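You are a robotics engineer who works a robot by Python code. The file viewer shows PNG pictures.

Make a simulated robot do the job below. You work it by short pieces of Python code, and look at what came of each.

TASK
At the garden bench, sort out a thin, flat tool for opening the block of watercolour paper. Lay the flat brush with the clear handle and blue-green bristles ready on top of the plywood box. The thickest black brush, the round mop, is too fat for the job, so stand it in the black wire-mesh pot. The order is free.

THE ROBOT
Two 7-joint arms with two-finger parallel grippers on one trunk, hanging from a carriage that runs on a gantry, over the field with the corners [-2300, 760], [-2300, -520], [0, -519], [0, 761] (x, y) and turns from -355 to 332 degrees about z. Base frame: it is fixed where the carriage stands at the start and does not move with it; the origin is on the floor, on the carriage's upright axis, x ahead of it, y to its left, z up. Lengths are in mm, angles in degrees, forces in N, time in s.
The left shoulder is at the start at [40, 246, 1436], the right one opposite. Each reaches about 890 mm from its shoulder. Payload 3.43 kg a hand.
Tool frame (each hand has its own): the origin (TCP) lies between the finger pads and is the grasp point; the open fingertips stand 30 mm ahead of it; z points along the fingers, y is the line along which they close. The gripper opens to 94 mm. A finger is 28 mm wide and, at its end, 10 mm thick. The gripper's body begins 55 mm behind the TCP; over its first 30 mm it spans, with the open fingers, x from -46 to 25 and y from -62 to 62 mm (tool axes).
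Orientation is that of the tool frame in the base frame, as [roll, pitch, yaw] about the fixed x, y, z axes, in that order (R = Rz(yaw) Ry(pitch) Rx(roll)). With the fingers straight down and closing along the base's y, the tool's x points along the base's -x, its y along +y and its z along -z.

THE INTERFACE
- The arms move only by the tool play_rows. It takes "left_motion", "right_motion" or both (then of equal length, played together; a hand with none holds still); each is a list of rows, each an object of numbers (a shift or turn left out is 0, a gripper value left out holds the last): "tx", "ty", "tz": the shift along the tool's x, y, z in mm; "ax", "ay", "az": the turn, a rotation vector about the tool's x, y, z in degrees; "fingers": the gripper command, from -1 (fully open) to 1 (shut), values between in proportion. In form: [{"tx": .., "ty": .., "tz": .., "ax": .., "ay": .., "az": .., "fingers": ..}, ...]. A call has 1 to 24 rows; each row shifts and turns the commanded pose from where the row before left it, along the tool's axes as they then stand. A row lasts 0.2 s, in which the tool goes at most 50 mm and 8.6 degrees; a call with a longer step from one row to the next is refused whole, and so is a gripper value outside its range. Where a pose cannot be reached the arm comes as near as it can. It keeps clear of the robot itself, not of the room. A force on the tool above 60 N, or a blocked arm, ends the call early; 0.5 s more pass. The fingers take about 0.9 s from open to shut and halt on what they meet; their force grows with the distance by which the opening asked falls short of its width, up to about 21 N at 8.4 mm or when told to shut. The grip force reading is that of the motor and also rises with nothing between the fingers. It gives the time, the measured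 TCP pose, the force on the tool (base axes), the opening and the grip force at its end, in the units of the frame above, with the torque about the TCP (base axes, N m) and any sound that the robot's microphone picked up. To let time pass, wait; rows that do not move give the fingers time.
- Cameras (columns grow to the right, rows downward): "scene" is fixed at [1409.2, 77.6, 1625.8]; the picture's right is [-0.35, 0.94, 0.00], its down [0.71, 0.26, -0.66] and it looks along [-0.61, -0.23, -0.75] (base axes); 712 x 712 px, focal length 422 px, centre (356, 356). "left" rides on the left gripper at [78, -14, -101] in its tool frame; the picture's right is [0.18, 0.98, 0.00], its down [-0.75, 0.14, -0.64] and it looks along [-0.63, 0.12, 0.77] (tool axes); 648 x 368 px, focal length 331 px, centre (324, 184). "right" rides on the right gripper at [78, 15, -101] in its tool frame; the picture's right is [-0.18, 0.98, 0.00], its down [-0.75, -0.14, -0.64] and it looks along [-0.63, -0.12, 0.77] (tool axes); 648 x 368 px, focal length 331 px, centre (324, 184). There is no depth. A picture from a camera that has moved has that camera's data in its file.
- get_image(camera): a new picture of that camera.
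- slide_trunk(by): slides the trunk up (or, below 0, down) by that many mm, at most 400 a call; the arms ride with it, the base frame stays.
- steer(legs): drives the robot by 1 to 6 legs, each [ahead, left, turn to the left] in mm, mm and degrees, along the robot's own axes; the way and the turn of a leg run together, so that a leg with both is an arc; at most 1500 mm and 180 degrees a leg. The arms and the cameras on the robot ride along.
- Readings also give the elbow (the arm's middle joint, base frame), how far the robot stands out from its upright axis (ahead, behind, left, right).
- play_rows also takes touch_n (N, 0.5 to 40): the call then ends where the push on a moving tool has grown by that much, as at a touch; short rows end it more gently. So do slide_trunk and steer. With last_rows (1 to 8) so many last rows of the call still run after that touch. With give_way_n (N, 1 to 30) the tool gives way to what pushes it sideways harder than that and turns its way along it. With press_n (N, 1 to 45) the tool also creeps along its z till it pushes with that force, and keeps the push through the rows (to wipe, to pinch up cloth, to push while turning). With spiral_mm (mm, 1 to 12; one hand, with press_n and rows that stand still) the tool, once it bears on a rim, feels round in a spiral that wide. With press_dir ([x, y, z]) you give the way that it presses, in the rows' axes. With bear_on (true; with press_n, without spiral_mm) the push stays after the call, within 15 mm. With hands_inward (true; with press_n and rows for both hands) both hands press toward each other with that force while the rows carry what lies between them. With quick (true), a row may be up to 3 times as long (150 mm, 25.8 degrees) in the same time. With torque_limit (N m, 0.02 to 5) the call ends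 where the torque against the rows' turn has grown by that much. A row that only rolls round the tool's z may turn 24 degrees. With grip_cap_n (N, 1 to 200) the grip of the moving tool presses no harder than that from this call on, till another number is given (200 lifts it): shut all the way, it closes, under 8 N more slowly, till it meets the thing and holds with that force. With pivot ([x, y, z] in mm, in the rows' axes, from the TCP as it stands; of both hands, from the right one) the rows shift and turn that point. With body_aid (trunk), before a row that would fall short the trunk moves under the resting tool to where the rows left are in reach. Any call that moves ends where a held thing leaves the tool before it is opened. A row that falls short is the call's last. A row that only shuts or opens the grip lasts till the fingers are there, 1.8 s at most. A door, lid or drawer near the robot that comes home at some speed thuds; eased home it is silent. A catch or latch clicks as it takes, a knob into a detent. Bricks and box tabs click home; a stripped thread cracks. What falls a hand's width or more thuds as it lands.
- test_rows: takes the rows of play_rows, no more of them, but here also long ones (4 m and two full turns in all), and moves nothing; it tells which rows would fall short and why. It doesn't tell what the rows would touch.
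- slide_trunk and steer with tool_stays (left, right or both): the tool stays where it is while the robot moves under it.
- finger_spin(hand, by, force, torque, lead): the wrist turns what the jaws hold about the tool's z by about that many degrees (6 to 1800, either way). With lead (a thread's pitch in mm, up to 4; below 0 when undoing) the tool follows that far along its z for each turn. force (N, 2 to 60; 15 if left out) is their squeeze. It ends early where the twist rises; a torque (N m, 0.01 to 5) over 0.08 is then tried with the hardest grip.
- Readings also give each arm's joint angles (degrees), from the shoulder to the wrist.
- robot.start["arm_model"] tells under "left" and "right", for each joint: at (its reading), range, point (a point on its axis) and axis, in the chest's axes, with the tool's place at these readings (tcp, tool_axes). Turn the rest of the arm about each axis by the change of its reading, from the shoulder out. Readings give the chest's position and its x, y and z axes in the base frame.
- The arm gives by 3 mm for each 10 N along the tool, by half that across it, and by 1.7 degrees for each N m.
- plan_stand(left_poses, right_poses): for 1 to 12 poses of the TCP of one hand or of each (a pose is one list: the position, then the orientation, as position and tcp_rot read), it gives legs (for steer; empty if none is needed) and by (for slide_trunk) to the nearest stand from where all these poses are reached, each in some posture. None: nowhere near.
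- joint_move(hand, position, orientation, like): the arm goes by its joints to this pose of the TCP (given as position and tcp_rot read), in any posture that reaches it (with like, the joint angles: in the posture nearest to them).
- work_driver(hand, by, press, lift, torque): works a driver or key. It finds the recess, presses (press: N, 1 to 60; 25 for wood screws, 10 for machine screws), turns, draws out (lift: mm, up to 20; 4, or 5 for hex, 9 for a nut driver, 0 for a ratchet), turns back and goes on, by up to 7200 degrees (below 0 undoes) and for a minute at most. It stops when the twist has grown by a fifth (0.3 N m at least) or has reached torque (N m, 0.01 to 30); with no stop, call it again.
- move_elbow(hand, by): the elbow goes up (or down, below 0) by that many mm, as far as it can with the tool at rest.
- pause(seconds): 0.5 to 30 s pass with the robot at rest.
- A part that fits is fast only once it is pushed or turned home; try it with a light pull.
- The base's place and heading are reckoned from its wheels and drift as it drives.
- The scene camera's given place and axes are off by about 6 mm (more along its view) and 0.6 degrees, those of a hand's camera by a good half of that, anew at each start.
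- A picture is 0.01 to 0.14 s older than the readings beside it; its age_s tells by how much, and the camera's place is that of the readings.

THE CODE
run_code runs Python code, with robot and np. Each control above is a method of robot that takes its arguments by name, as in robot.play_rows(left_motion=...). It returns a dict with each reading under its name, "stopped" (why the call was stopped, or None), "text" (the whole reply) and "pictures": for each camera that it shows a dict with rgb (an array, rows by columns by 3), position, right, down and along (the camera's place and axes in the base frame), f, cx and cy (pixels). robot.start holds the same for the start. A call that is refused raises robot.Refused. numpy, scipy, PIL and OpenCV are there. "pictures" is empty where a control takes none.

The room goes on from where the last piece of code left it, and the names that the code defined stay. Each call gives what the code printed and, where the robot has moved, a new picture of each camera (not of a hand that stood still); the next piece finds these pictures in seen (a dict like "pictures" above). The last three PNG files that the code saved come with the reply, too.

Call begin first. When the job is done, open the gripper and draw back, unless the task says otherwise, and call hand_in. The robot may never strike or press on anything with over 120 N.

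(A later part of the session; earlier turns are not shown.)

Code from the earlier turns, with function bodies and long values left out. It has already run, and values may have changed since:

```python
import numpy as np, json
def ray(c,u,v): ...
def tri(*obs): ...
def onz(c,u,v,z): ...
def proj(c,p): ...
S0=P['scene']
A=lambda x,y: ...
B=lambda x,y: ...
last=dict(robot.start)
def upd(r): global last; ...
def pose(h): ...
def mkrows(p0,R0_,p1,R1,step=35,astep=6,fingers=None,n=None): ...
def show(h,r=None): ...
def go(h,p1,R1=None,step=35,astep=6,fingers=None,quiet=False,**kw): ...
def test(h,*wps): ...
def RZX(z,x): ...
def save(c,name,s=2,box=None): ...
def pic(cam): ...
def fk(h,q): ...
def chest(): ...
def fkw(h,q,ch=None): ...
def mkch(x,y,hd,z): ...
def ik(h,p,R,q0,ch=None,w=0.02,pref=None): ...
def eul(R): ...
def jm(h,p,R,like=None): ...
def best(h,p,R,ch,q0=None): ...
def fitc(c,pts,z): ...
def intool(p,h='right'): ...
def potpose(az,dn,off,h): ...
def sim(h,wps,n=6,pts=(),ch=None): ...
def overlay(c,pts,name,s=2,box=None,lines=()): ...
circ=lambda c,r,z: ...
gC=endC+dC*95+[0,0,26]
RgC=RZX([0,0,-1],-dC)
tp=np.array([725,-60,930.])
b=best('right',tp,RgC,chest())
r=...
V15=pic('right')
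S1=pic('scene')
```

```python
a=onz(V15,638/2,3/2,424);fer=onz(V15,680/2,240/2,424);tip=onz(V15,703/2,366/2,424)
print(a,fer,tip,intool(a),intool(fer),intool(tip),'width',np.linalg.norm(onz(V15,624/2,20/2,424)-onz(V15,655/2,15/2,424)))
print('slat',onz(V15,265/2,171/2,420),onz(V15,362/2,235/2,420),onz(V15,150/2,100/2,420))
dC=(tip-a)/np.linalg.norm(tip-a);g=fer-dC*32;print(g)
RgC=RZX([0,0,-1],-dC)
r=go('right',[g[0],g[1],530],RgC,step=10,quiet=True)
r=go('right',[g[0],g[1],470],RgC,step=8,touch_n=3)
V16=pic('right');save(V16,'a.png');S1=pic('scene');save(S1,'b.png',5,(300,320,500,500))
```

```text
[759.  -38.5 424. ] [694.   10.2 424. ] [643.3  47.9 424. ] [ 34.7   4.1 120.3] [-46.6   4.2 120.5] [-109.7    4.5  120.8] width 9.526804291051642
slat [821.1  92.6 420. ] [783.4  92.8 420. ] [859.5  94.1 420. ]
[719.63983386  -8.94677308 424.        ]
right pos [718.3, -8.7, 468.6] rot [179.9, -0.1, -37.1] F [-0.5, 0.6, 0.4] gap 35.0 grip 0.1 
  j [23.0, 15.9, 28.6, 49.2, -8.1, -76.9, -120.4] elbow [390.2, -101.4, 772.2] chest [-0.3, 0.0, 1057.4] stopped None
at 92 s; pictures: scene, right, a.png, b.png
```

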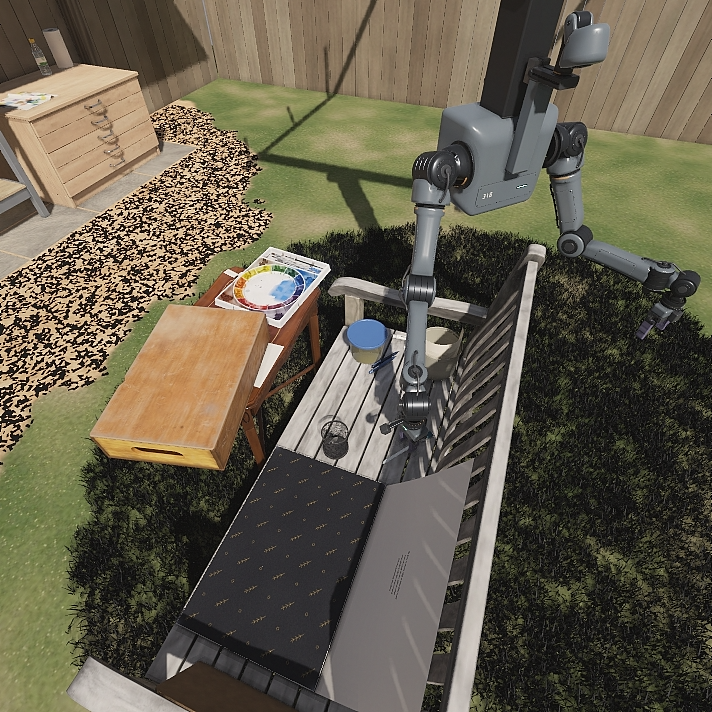

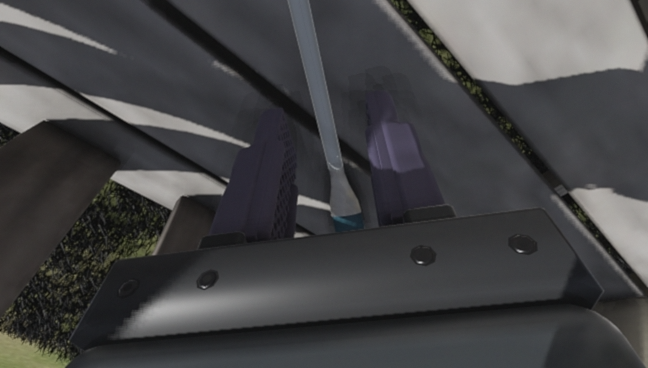

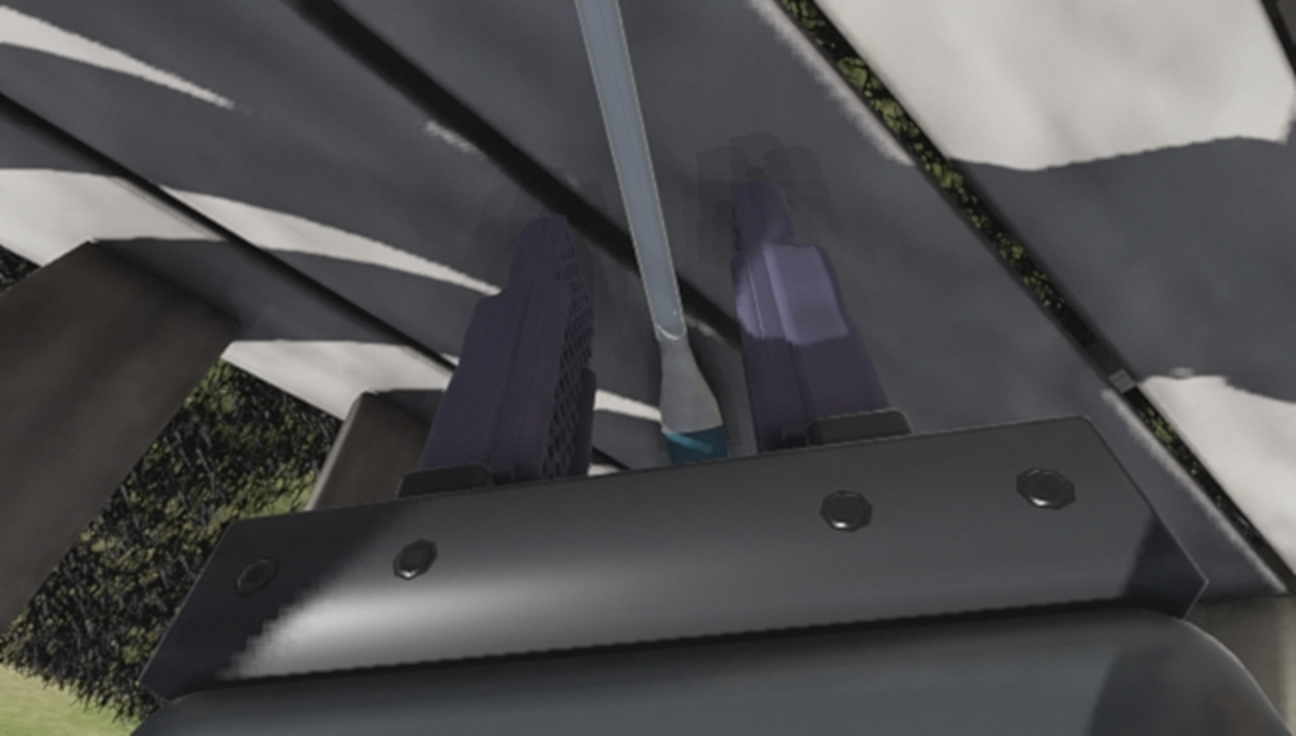

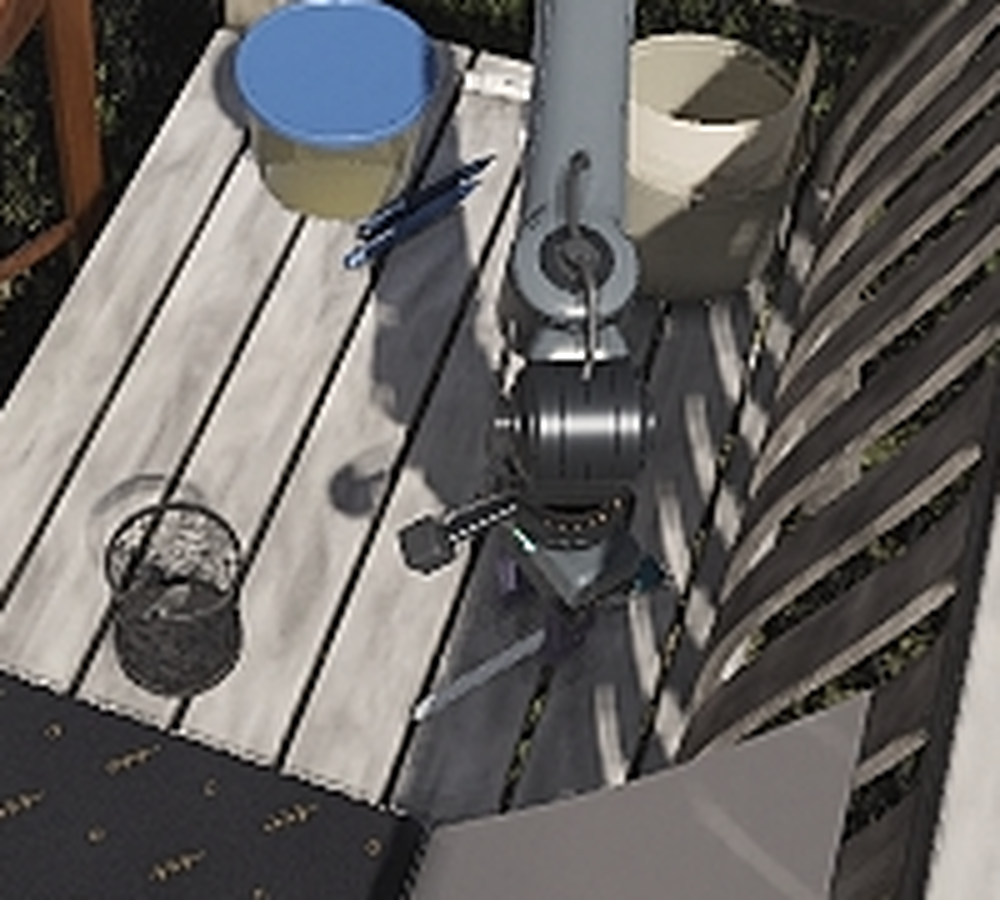

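```python
a=intool(onz(V16,598/2,3/2,424));b=intool(onz(V16,670/2,335/2,424));print(a,b)
p0,Rc=pose('right');dy=(a[1]+b[1])/2-0.9
p1=p0+Rc.apply([0,dy,0])
r=go('right',[p1[0],p1[1],460],RgC,step=3,touch_n=2.5)
if not r['stopped']:
    r=go('right',[p1[0],p1[1],442],RgC,step=1.5,touch_n=2.5)
V17=pic('right');save(V17,'a.png')
```

```text
[51.7 -1.1 44.7] [-32.5  -0.5  44.5]
right pos [720.0, -6.5, 461.2] rot [-179.7, -0.3, -36.5] F [0.2, -0.4, -0.5] gap 35.0 grip 0.2 
  j [23.7, 16.3, 28.0, 46.5, -8.1, -74.4, -120.7] elbow [394.4, -102.2, 776.5] chest [-0.1, -0.1, 1057.4] stopped None
STOP stopped in row 10 (right hand): the force on the tool changed by as much as was asked; the commanded pose now lies on the row's line, as far along as the tool got
right pos [718.5, -6.5, 449.0] rot [179.9, 0.1, -36.5] F [0.4, -0.6, -0.3] gap 35.0 grip 0.0 
  j [24.9, 17.0, 27.3, 42.6, -8.0, -72.3, -120.6] elbow [402.6, -101.0, 779.5] chest [-0.2, -0.1, 1057.4] stopped stopped in row 10 (right hand): the force on the tool changed by as much as was asked; the commanded pose now lies on the row's line, as far along as the tool got
at 95 s; pictures: scene, right, a.png
```

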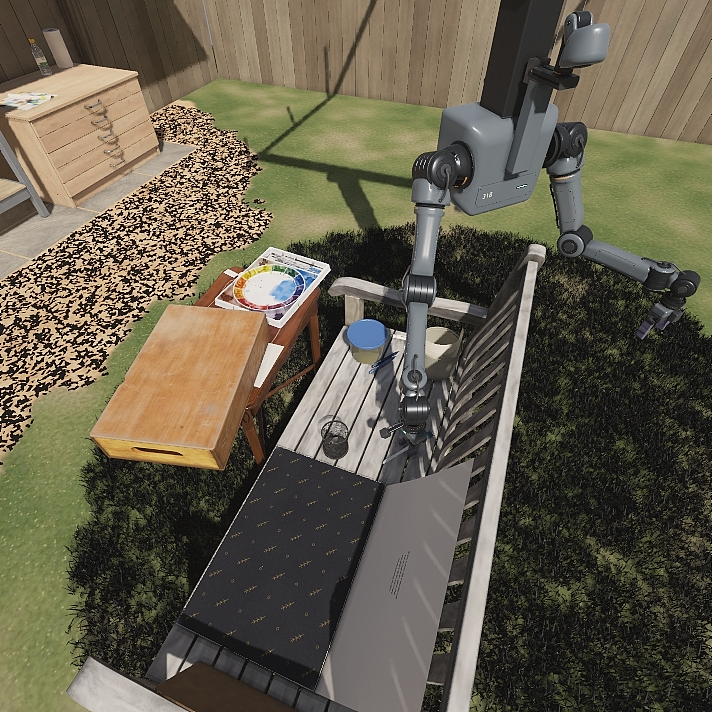

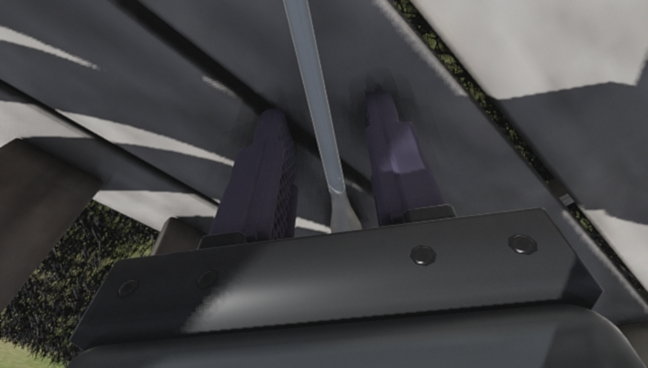

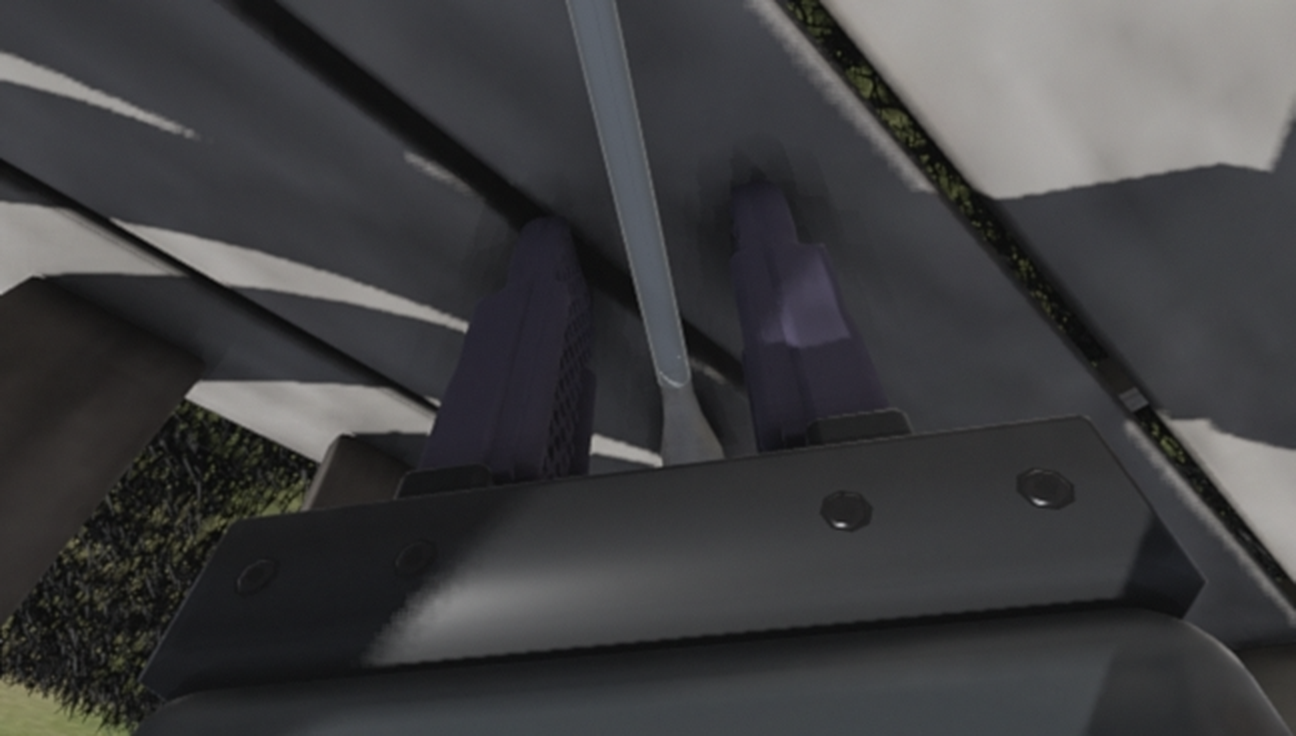

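```python
r=upd(robot.play_rows(right_motion=[{'fingers':0.5},{'fingers':0.65},{'fingers':0.75},{'fingers':0.85},{'fingers':1.0},{},{}]));show('right')
V18=pic('right');save(V18,'a.png');zgrasp=pose('right')[0][2]
if 4<last['right_finger_gap']<13:
    p0,Rc=pose('right')
    r=go('right',p0+[0,-3,30],step=6)
V19=pic('right');save(V19,'b.png')
```

```text
right pos [718.6, -6.5, 449.0] rot [179.9, 0.1, -36.5] F [-0.1, -1.2, 1.2] gap 6.6 grip 21.8 
  j [24.9, 17.0, 27.3, 42.6, -8.0, -72.3, -120.6] elbow [402.6, -101.0, 779.5] chest [-0.2, -0.1, 1057.4] stopped None
right pos [719.6, -10.6, 480.5] rot [179.9, 0.1, -36.4] F [0.6, 0.3, -0.9] gap 6.6 grip 21.0 
  j [22.2, 15.7, 29.4, 52.2, -9.9, -79.0, -119.7] elbow [387.8, -104.9, 772.2] chest [-0.3, -0.1, 1057.4] stopped None
at 99 s; pictures: scene, right, a.png, b.png
```

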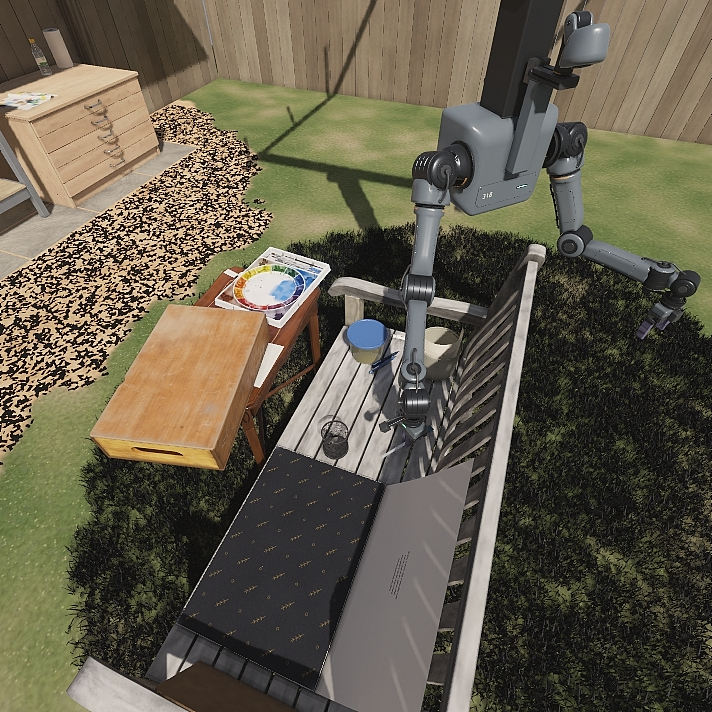

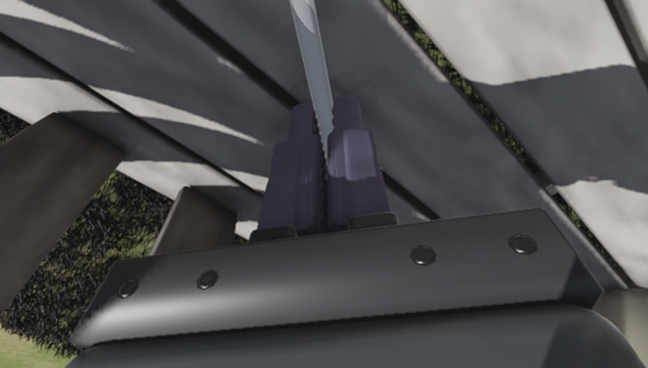

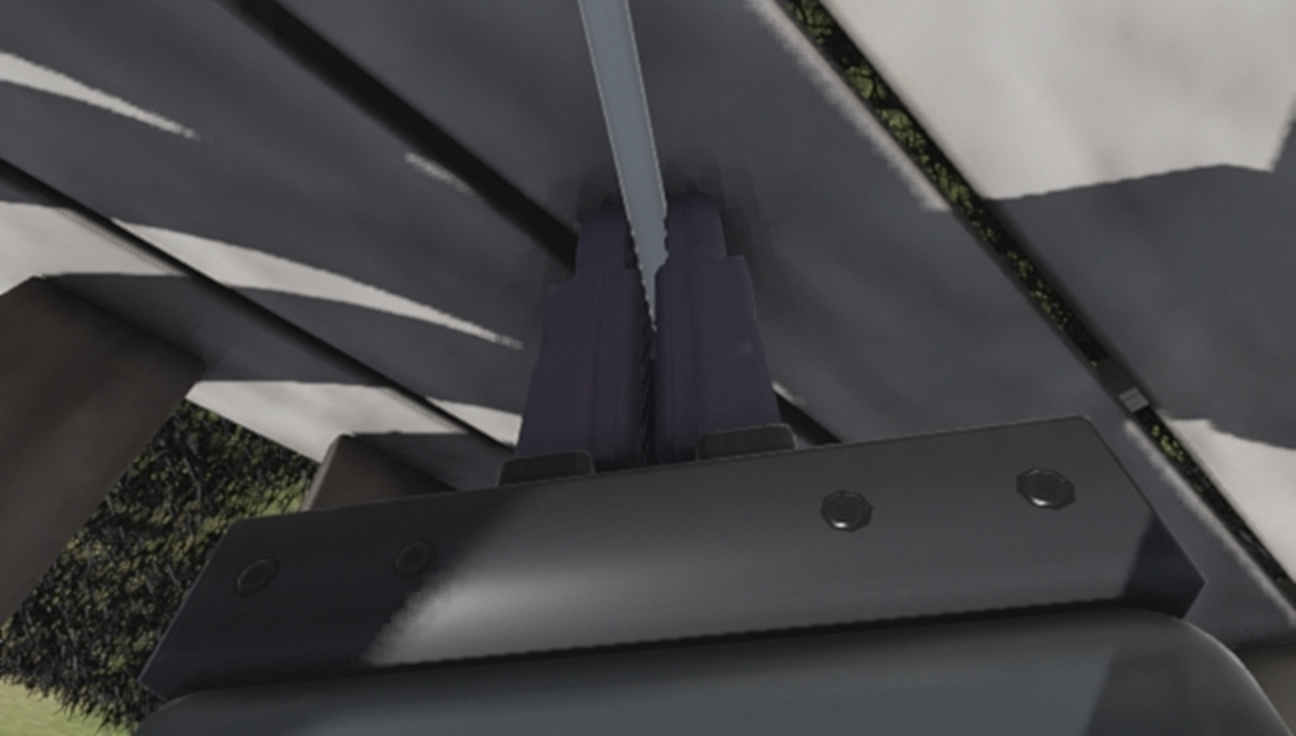

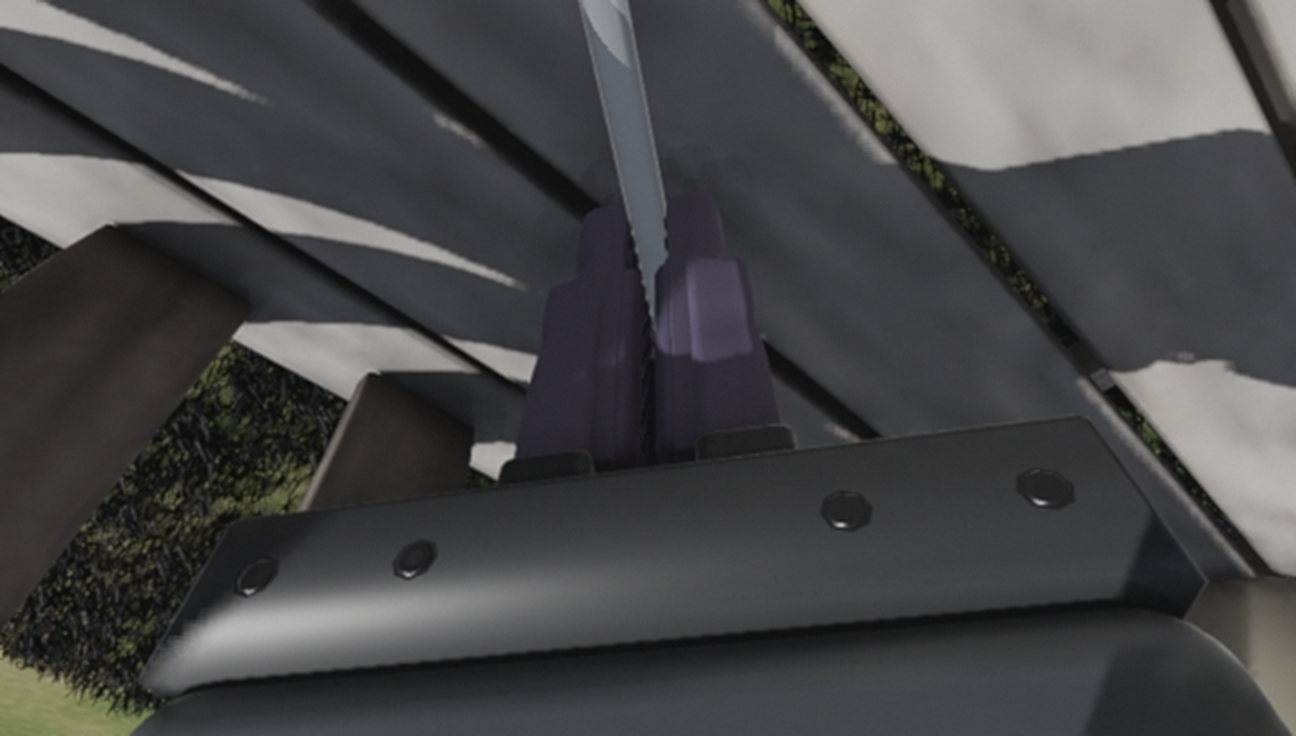

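```python
p0,Rc=pose('right')
r=go('right',[720,-40,550],Rc,step=12)
if not r['stopped']:
    r=upd(robot.slide_trunk(by=290));show('right');show('left')
print(last['robot x, y, heading'])
```

```text
right pos [719.5, -40.3, 550.5] rot [179.9, 0.1, -36.4] F [-0.2, 0.3, -0.2] gap 6.6 grip 20.7 
  j [18.8, 13.9, 36.4, 68.8, -14.6, -92.2, -120.5] elbow [367.9, -111.6, 760.5] chest [-0.1, -0.2, 1057.4] stopped None
right pos [718.8, -41.6, 839.7] rot [179.9, 0.1, -36.4] F [-0.3, 0.3, -0.4] gap 6.6 grip 21.4 
  j [18.7, 13.7, 35.8, 68.9, -11.0, -92.1, -123.5] elbow [365.2, -111.5, 1047.4] chest [-0.2, 2.2, 1349.6] stopped None
left pos [23.2, 684.6, 853.1] rot [180.0, 0.0, -133.0] F [0.2, 0.1, -1.1] gap 93.9 grip 0.1 
  j [20.1, 8.4, 21.6, 72.7, 0.1, -94.4, -23.2] elbow [-98.7, 342.5, 1042.9] chest [-0.2, 2.2, 1349.6] stopped None
[1.6, 3.7, 47.1]
at 105 s; pictures: scene, right, left
```

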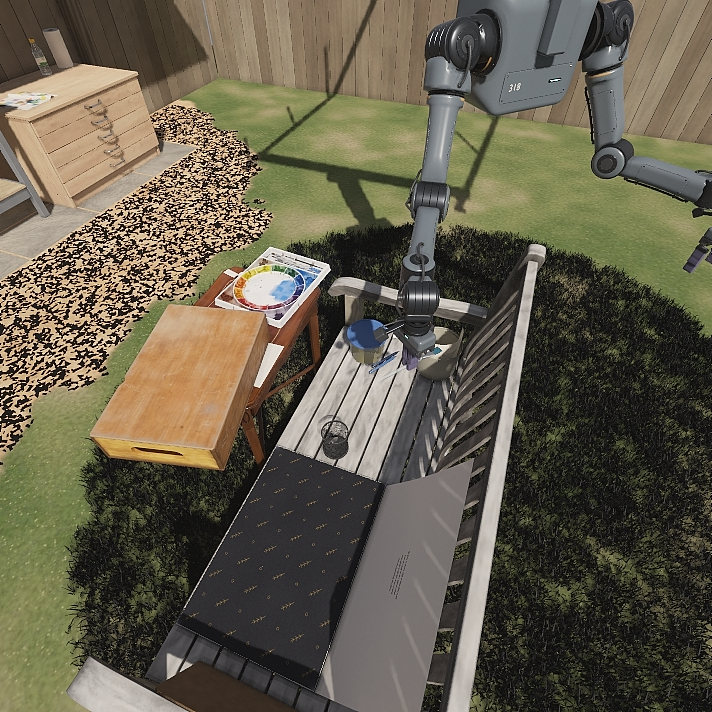

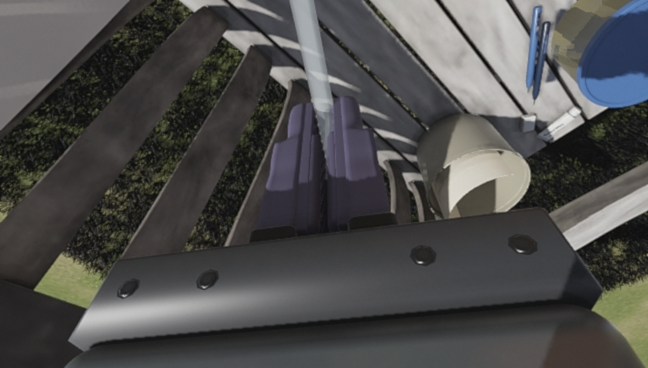

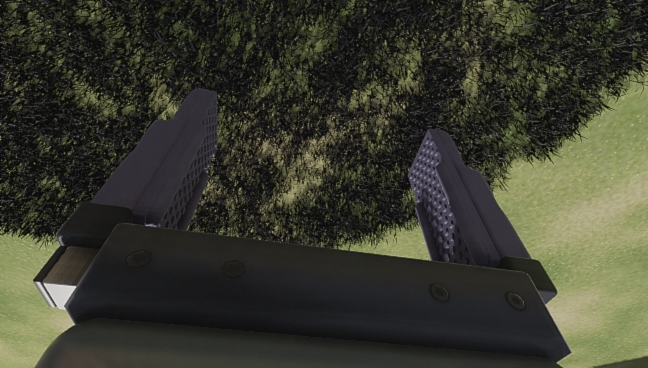

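```python
hd=np.radians(last['robot x, y, heading'][2]);d=np.array([-4,-335.])
leg=[float(d@[np.cos(hd),np.sin(hd)]),float(d@[-np.sin(hd),np.cos(hd)]),0.]
r=upd(robot.steer(legs=[leg]));show('right');show('left');print(last['robot x, y, heading'])
Rb=RZX([0,0,-1],[0.3,-0.95,0])
c,C=chest()
print(best('right',np.array([765,-650,880.]),Rb,(c,C)),best('right',np.array([765,-650,746.]),Rb,(c-[0,0,125],C)))
test('right',([765,-650,890],Rb))
```

```text
right pos [716.2, -371.3, 840.0] rot [179.9, 0.1, -36.5] F [0.0, -0.1, 0.0] gap 6.6 grip 21.7 
  j [18.7, 13.7, 35.8, 69.0, -11.0, -92.1, -123.5] elbow [366.5, -442.0, 1050.6] chest [-2.7, -331.3, 1348.2] stopped None
left pos [19.8, 353.3, 852.4] rot [180.0, 0.0, -133.0] F [-0.4, -0.4, 0.5] gap 93.9 grip 0.0 
  j [20.1, 8.4, 21.7, 72.9, 0.1, -94.6, -23.2] elbow [-101.4, 13.5, 1045.3] chest [-2.7, -331.3, 1348.2] stopped None
[-3.0, -331.2, 46.8]
([17.6, 32.6, 59.5, 54.5, 0.2, -91.1, -125.5], 0.0, 0.0, [421.0, -539.0, 1095.0]) ([17.7, 32.7, 59.5, 52.8, 0.2, -89.5, -125.5], 0.0, 0.0, [421.0, -539.0, 970.0])
every row is in reach
at 108 s; pictures: scene, right, left
```

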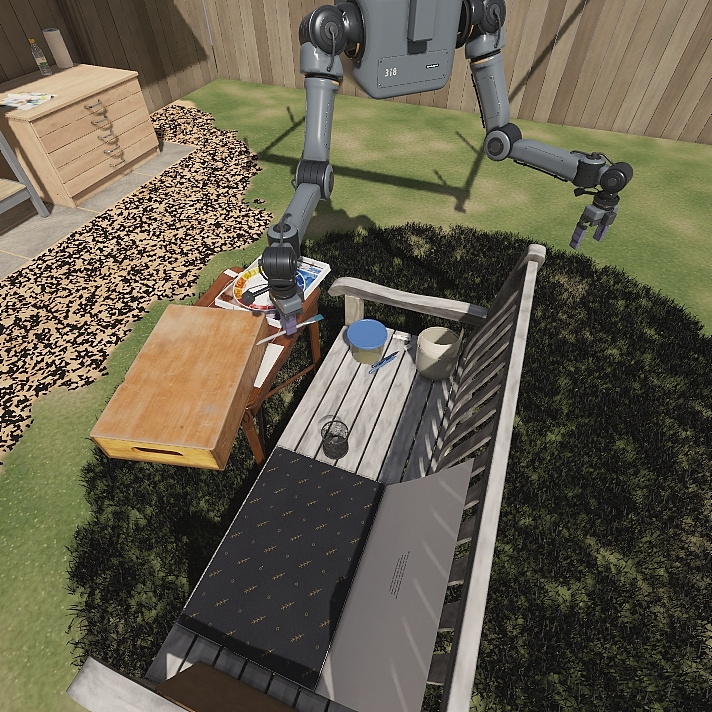

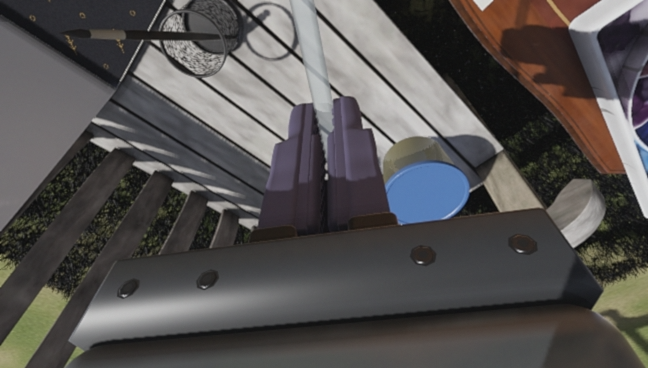

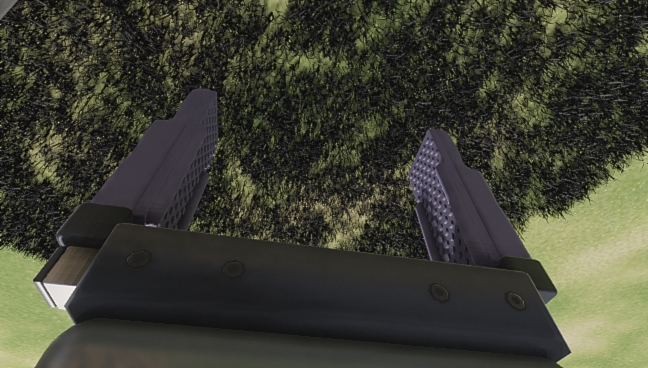

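```python
V20=pic('right')
r=go('right',[765,-650,920],Rb,step=20,astep=4)
V21=pic('right')
if not r['stopped']:
    r=upd(robot.slide_trunk(by=-130));show('right');show('left')
V22=pic('right');S1=pic('scene');save(V21,'a.png');save(S1,'b.png',4,(70,240,330,490))
```

```text
right pos [766.7, -650.3, 920.2] rot [-180.0, -0.4, -72.4] F [-0.8, -0.8, -0.4] gap 6.6 grip 21.6 
  j [17.5, 32.9, 61.0, 60.4, -7.1, -97.1, -119.6] elbow [420.6, -538.6, 1095.6] chest [-2.8, -331.4, 1348.2] stopped None
right pos [766.4, -651.3, 792.3] rot [-180.0, -0.4, -72.4] F [0.1, -0.2, -0.1] gap 6.6 grip 21.5 
  j [17.5, 32.8, 58.6, 60.6, 3.3, -97.1, -128.0] elbow [420.9, -537.7, 967.0] chest [-1.8, -331.4, 1218.8] stopped None
left pos [21.4, 352.8, 722.0] rot [-179.9, 0.0, -133.1] F [0.7, -0.7, 0.3] gap 93.9 grip 0.1 
  j [20.1, 8.3, 21.6, 72.9, 0.5, -94.5, -23.6] elbow [-101.7, 11.5, 915.6] chest [-1.8, -331.4, 1218.8] stopped None
at 113 s; pictures: scene, right, left, a.png, b.png
```

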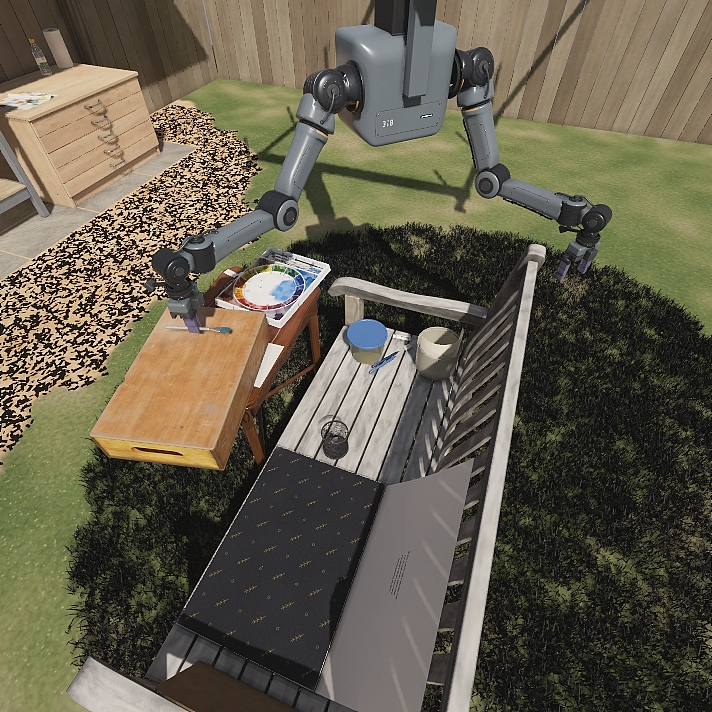

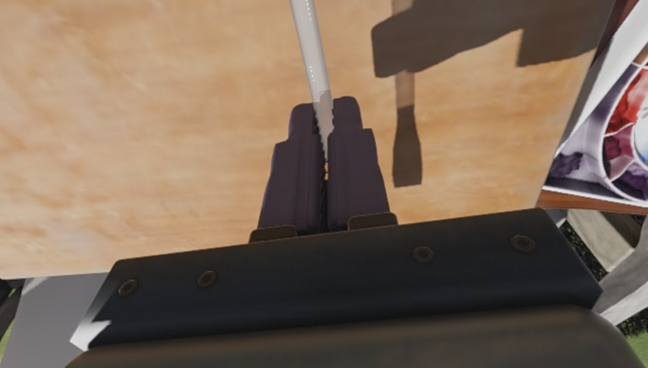

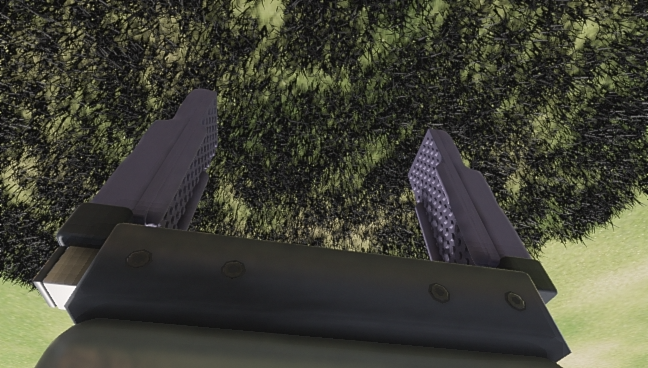

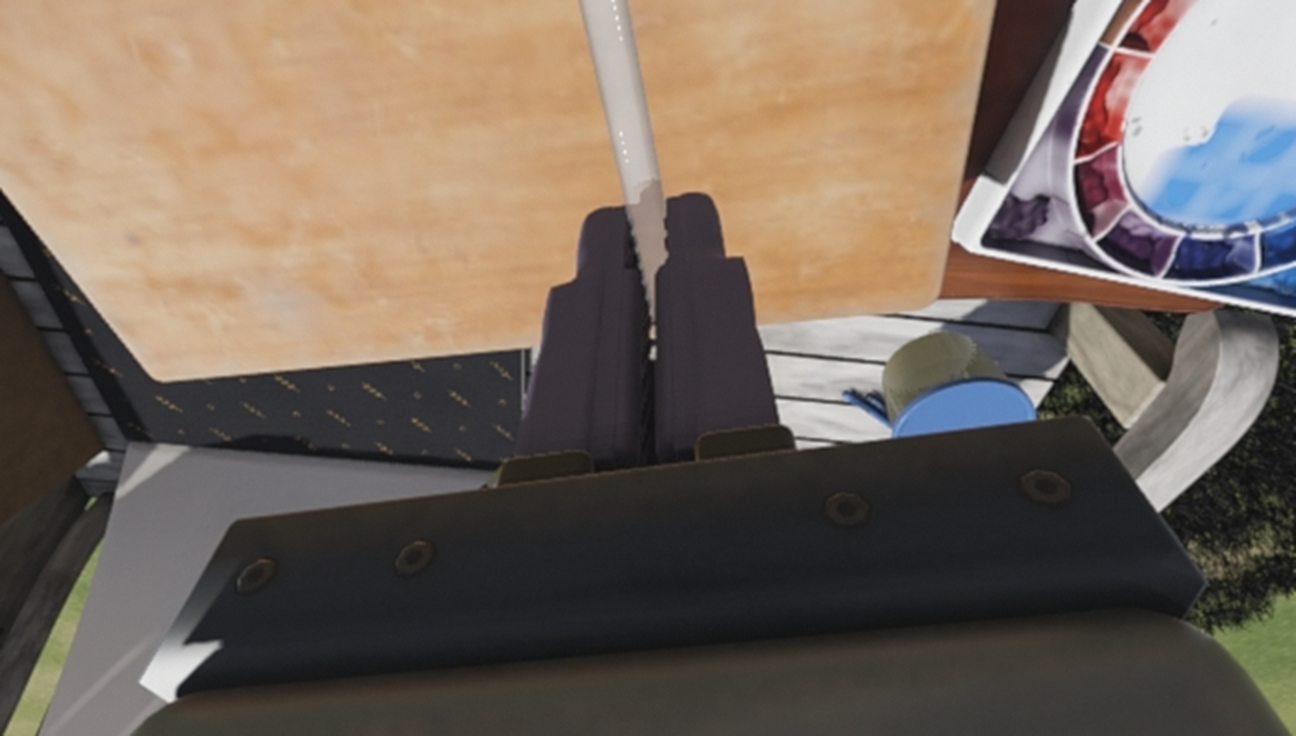

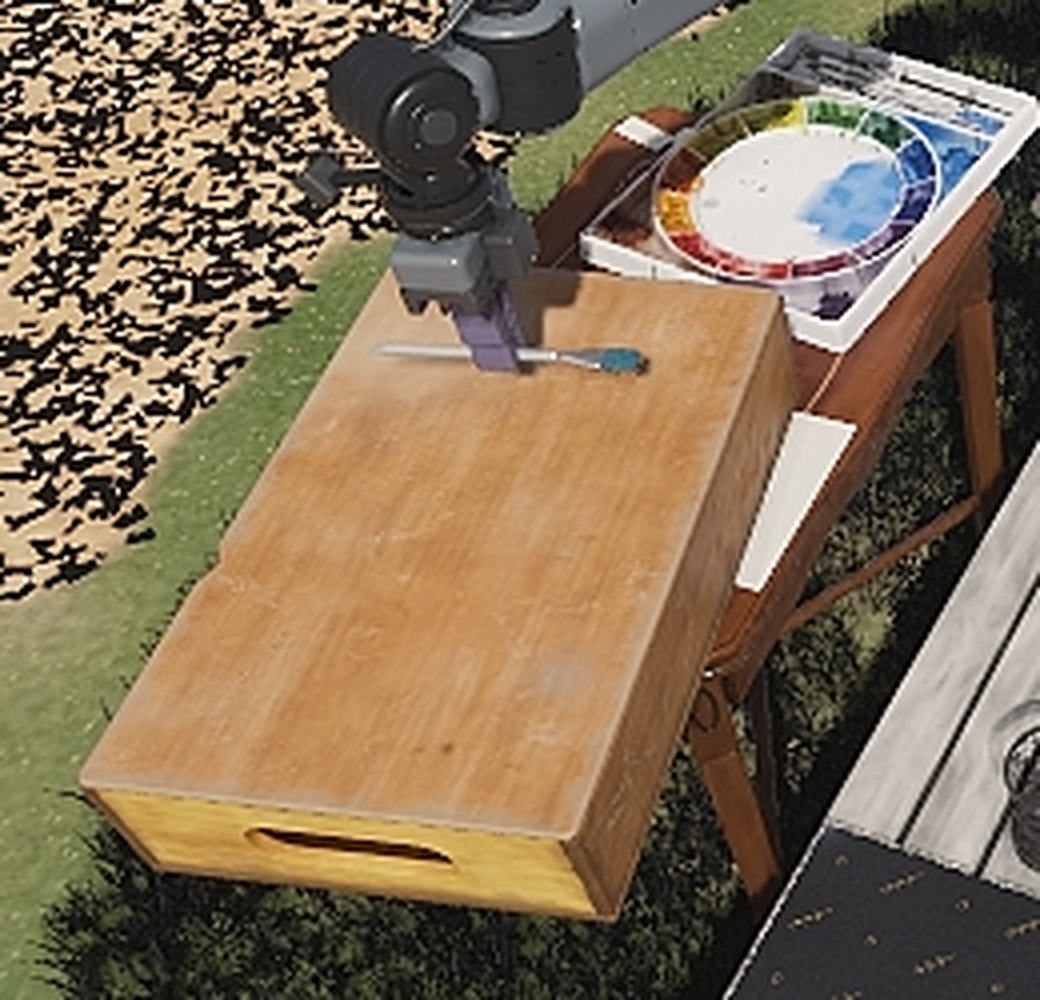

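```python
print('box corner',tri((V21,935/2,305/2),(S0,*B(778,372))),tri((V21,158/2,381/2),(S0,*B(572,915))))
r=go('right',[765,-655,762],Rb,step=4,touch_n=2.5)
if not r['stopped']:
    r=go('right',[765,-655,730],Rb,step=1.5,touch_n=2.5)
V23=pic('right');S1=pic('scene');save(V23,'a.png');save(S1,'b.png',4,(70,240,330,490))
```

```text
box corner (array([ 590.5, -538.1,  707.2]), [1.6, 1.6]) (array([1055.8, -422.3,  703.4]), [4.1, 4.1])
right pos [765.7, -654.3, 761.1] rot [180.0, 0.2, -72.4] F [0.3, 0.5, -0.7] gap 6.6 grip 21.2 
  j [17.7, 32.9, 59.7, 55.5, 2.5, -92.5, -128.0] elbow [419.7, -539.5, 966.3] chest [-2.0, -331.4, 1218.8] stopped None
STOP stopped in row 13 (right hand): the force on the tool changed by as much as was asked; the commanded pose now lies on the row's line, as far along as the tool got
right pos [766.0, -652.1, 743.5] rot [180.0, 0.1, -72.4] F [0.6, -0.2, -0.3] gap 6.6 grip 20.8 
  j [18.0, 33.3, 59.6, 52.2, 2.1, -89.5, -127.6] elbow [422.4, -538.5, 968.5] chest [-1.9, -331.5, 1218.8] stopped stopped in row 13 (right hand): the force on the tool changed by as much as was asked; the commanded pose now lies on the row's line, as far along as the tool got
at 118 s; pictures: scene, right, a.png, b.png
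```

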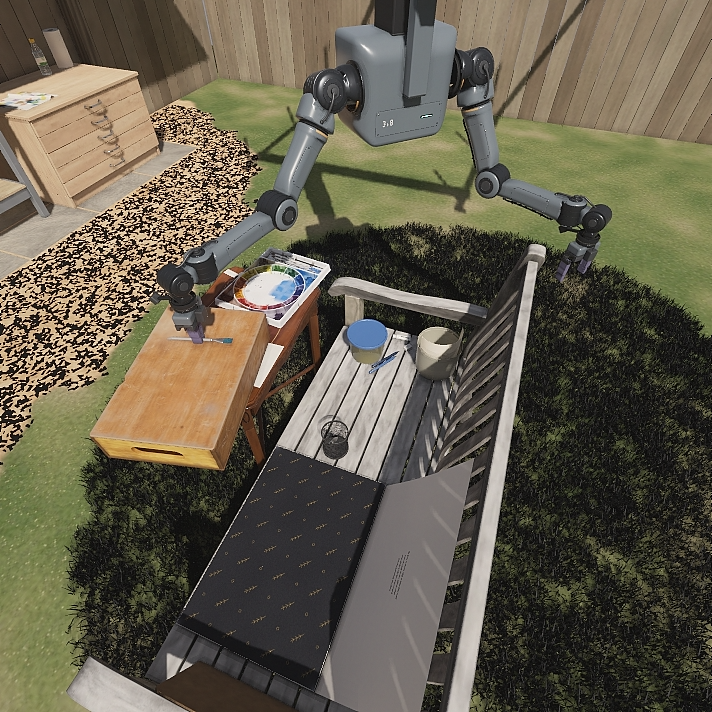

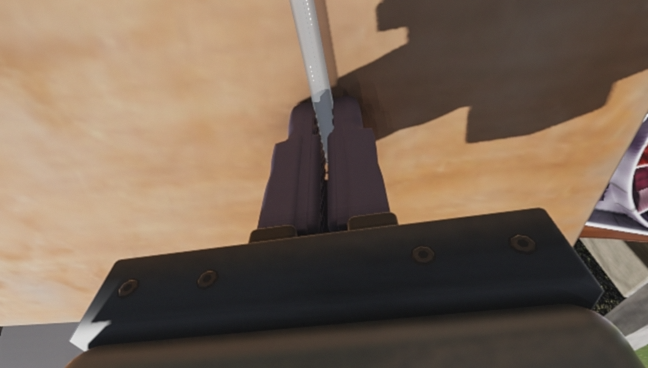

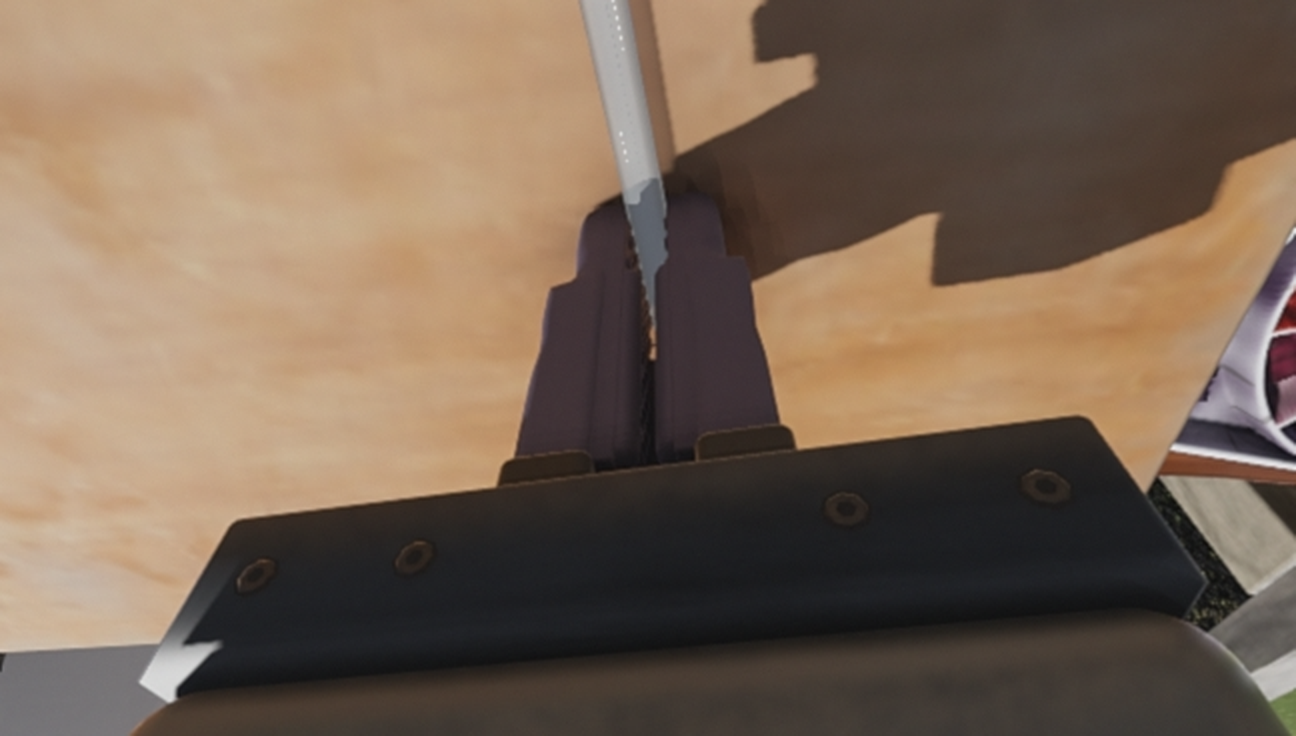

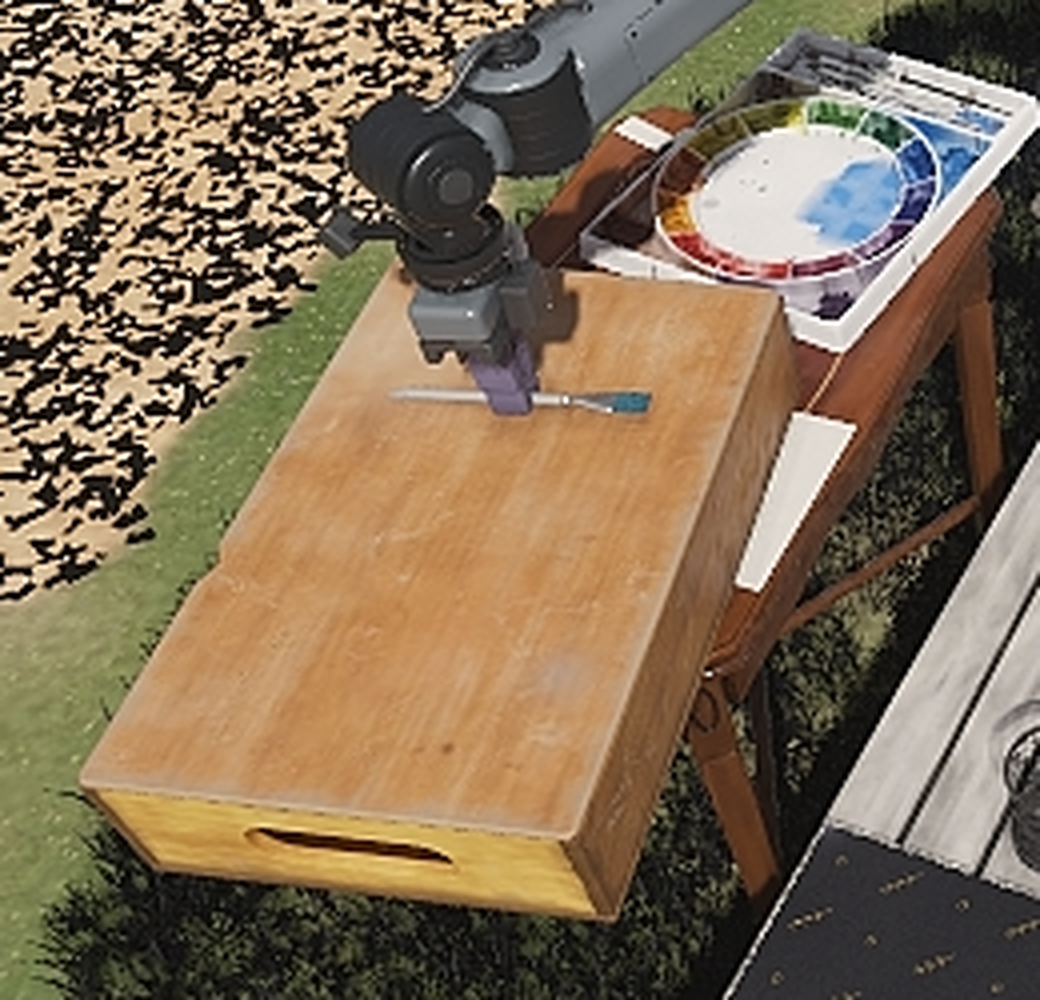

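```python
r=upd(robot.play_rows(right_motion=[{'fingers':0.86},{'fingers':0.8},{'fingers':0.72},{'fingers':0.6},{'fingers':0.45},{'fingers':0.3},{},{},{}]));show('right')
V24=pic('right');save(V24,'a.png')
p0,Rc=pose('right')
r=go('right',p0+[0,0,40],Rc,step=8,quiet=True)
r=go('right',p0+[0,0,110],Rc,step=15,fingers=-1)
V25=pic('right');S1=pic('scene');save(S1,'b.png',4,(70,240,330,490))
```

```text
right pos [765.0, -653.5, 744.1] rot [180.0, 0.1, -72.5] F [1.0, 0.0, 0.2] gap 32.8 grip 0.0 
  j [17.8, 33.1, 59.6, 52.5, 2.1, -89.7, -127.5] elbow [423.7, -538.7, 967.3] chest [-1.9, -331.5, 1218.8] stopped None
right pos [764.7, -655.3, 853.3] rot [-179.9, 0.5, -72.5] F [0.6, -0.4, -0.1] gap 94.4 grip 0.1 
  j [18.6, 34.5, 59.8, 67.6, 0.3, -106.4, -126.4] elbow [428.7, -542.7, 975.5] chest [-2.0, -331.5, 1218.8] stopped None
at 124 s; pictures: scene, right, a.png, b.png
```

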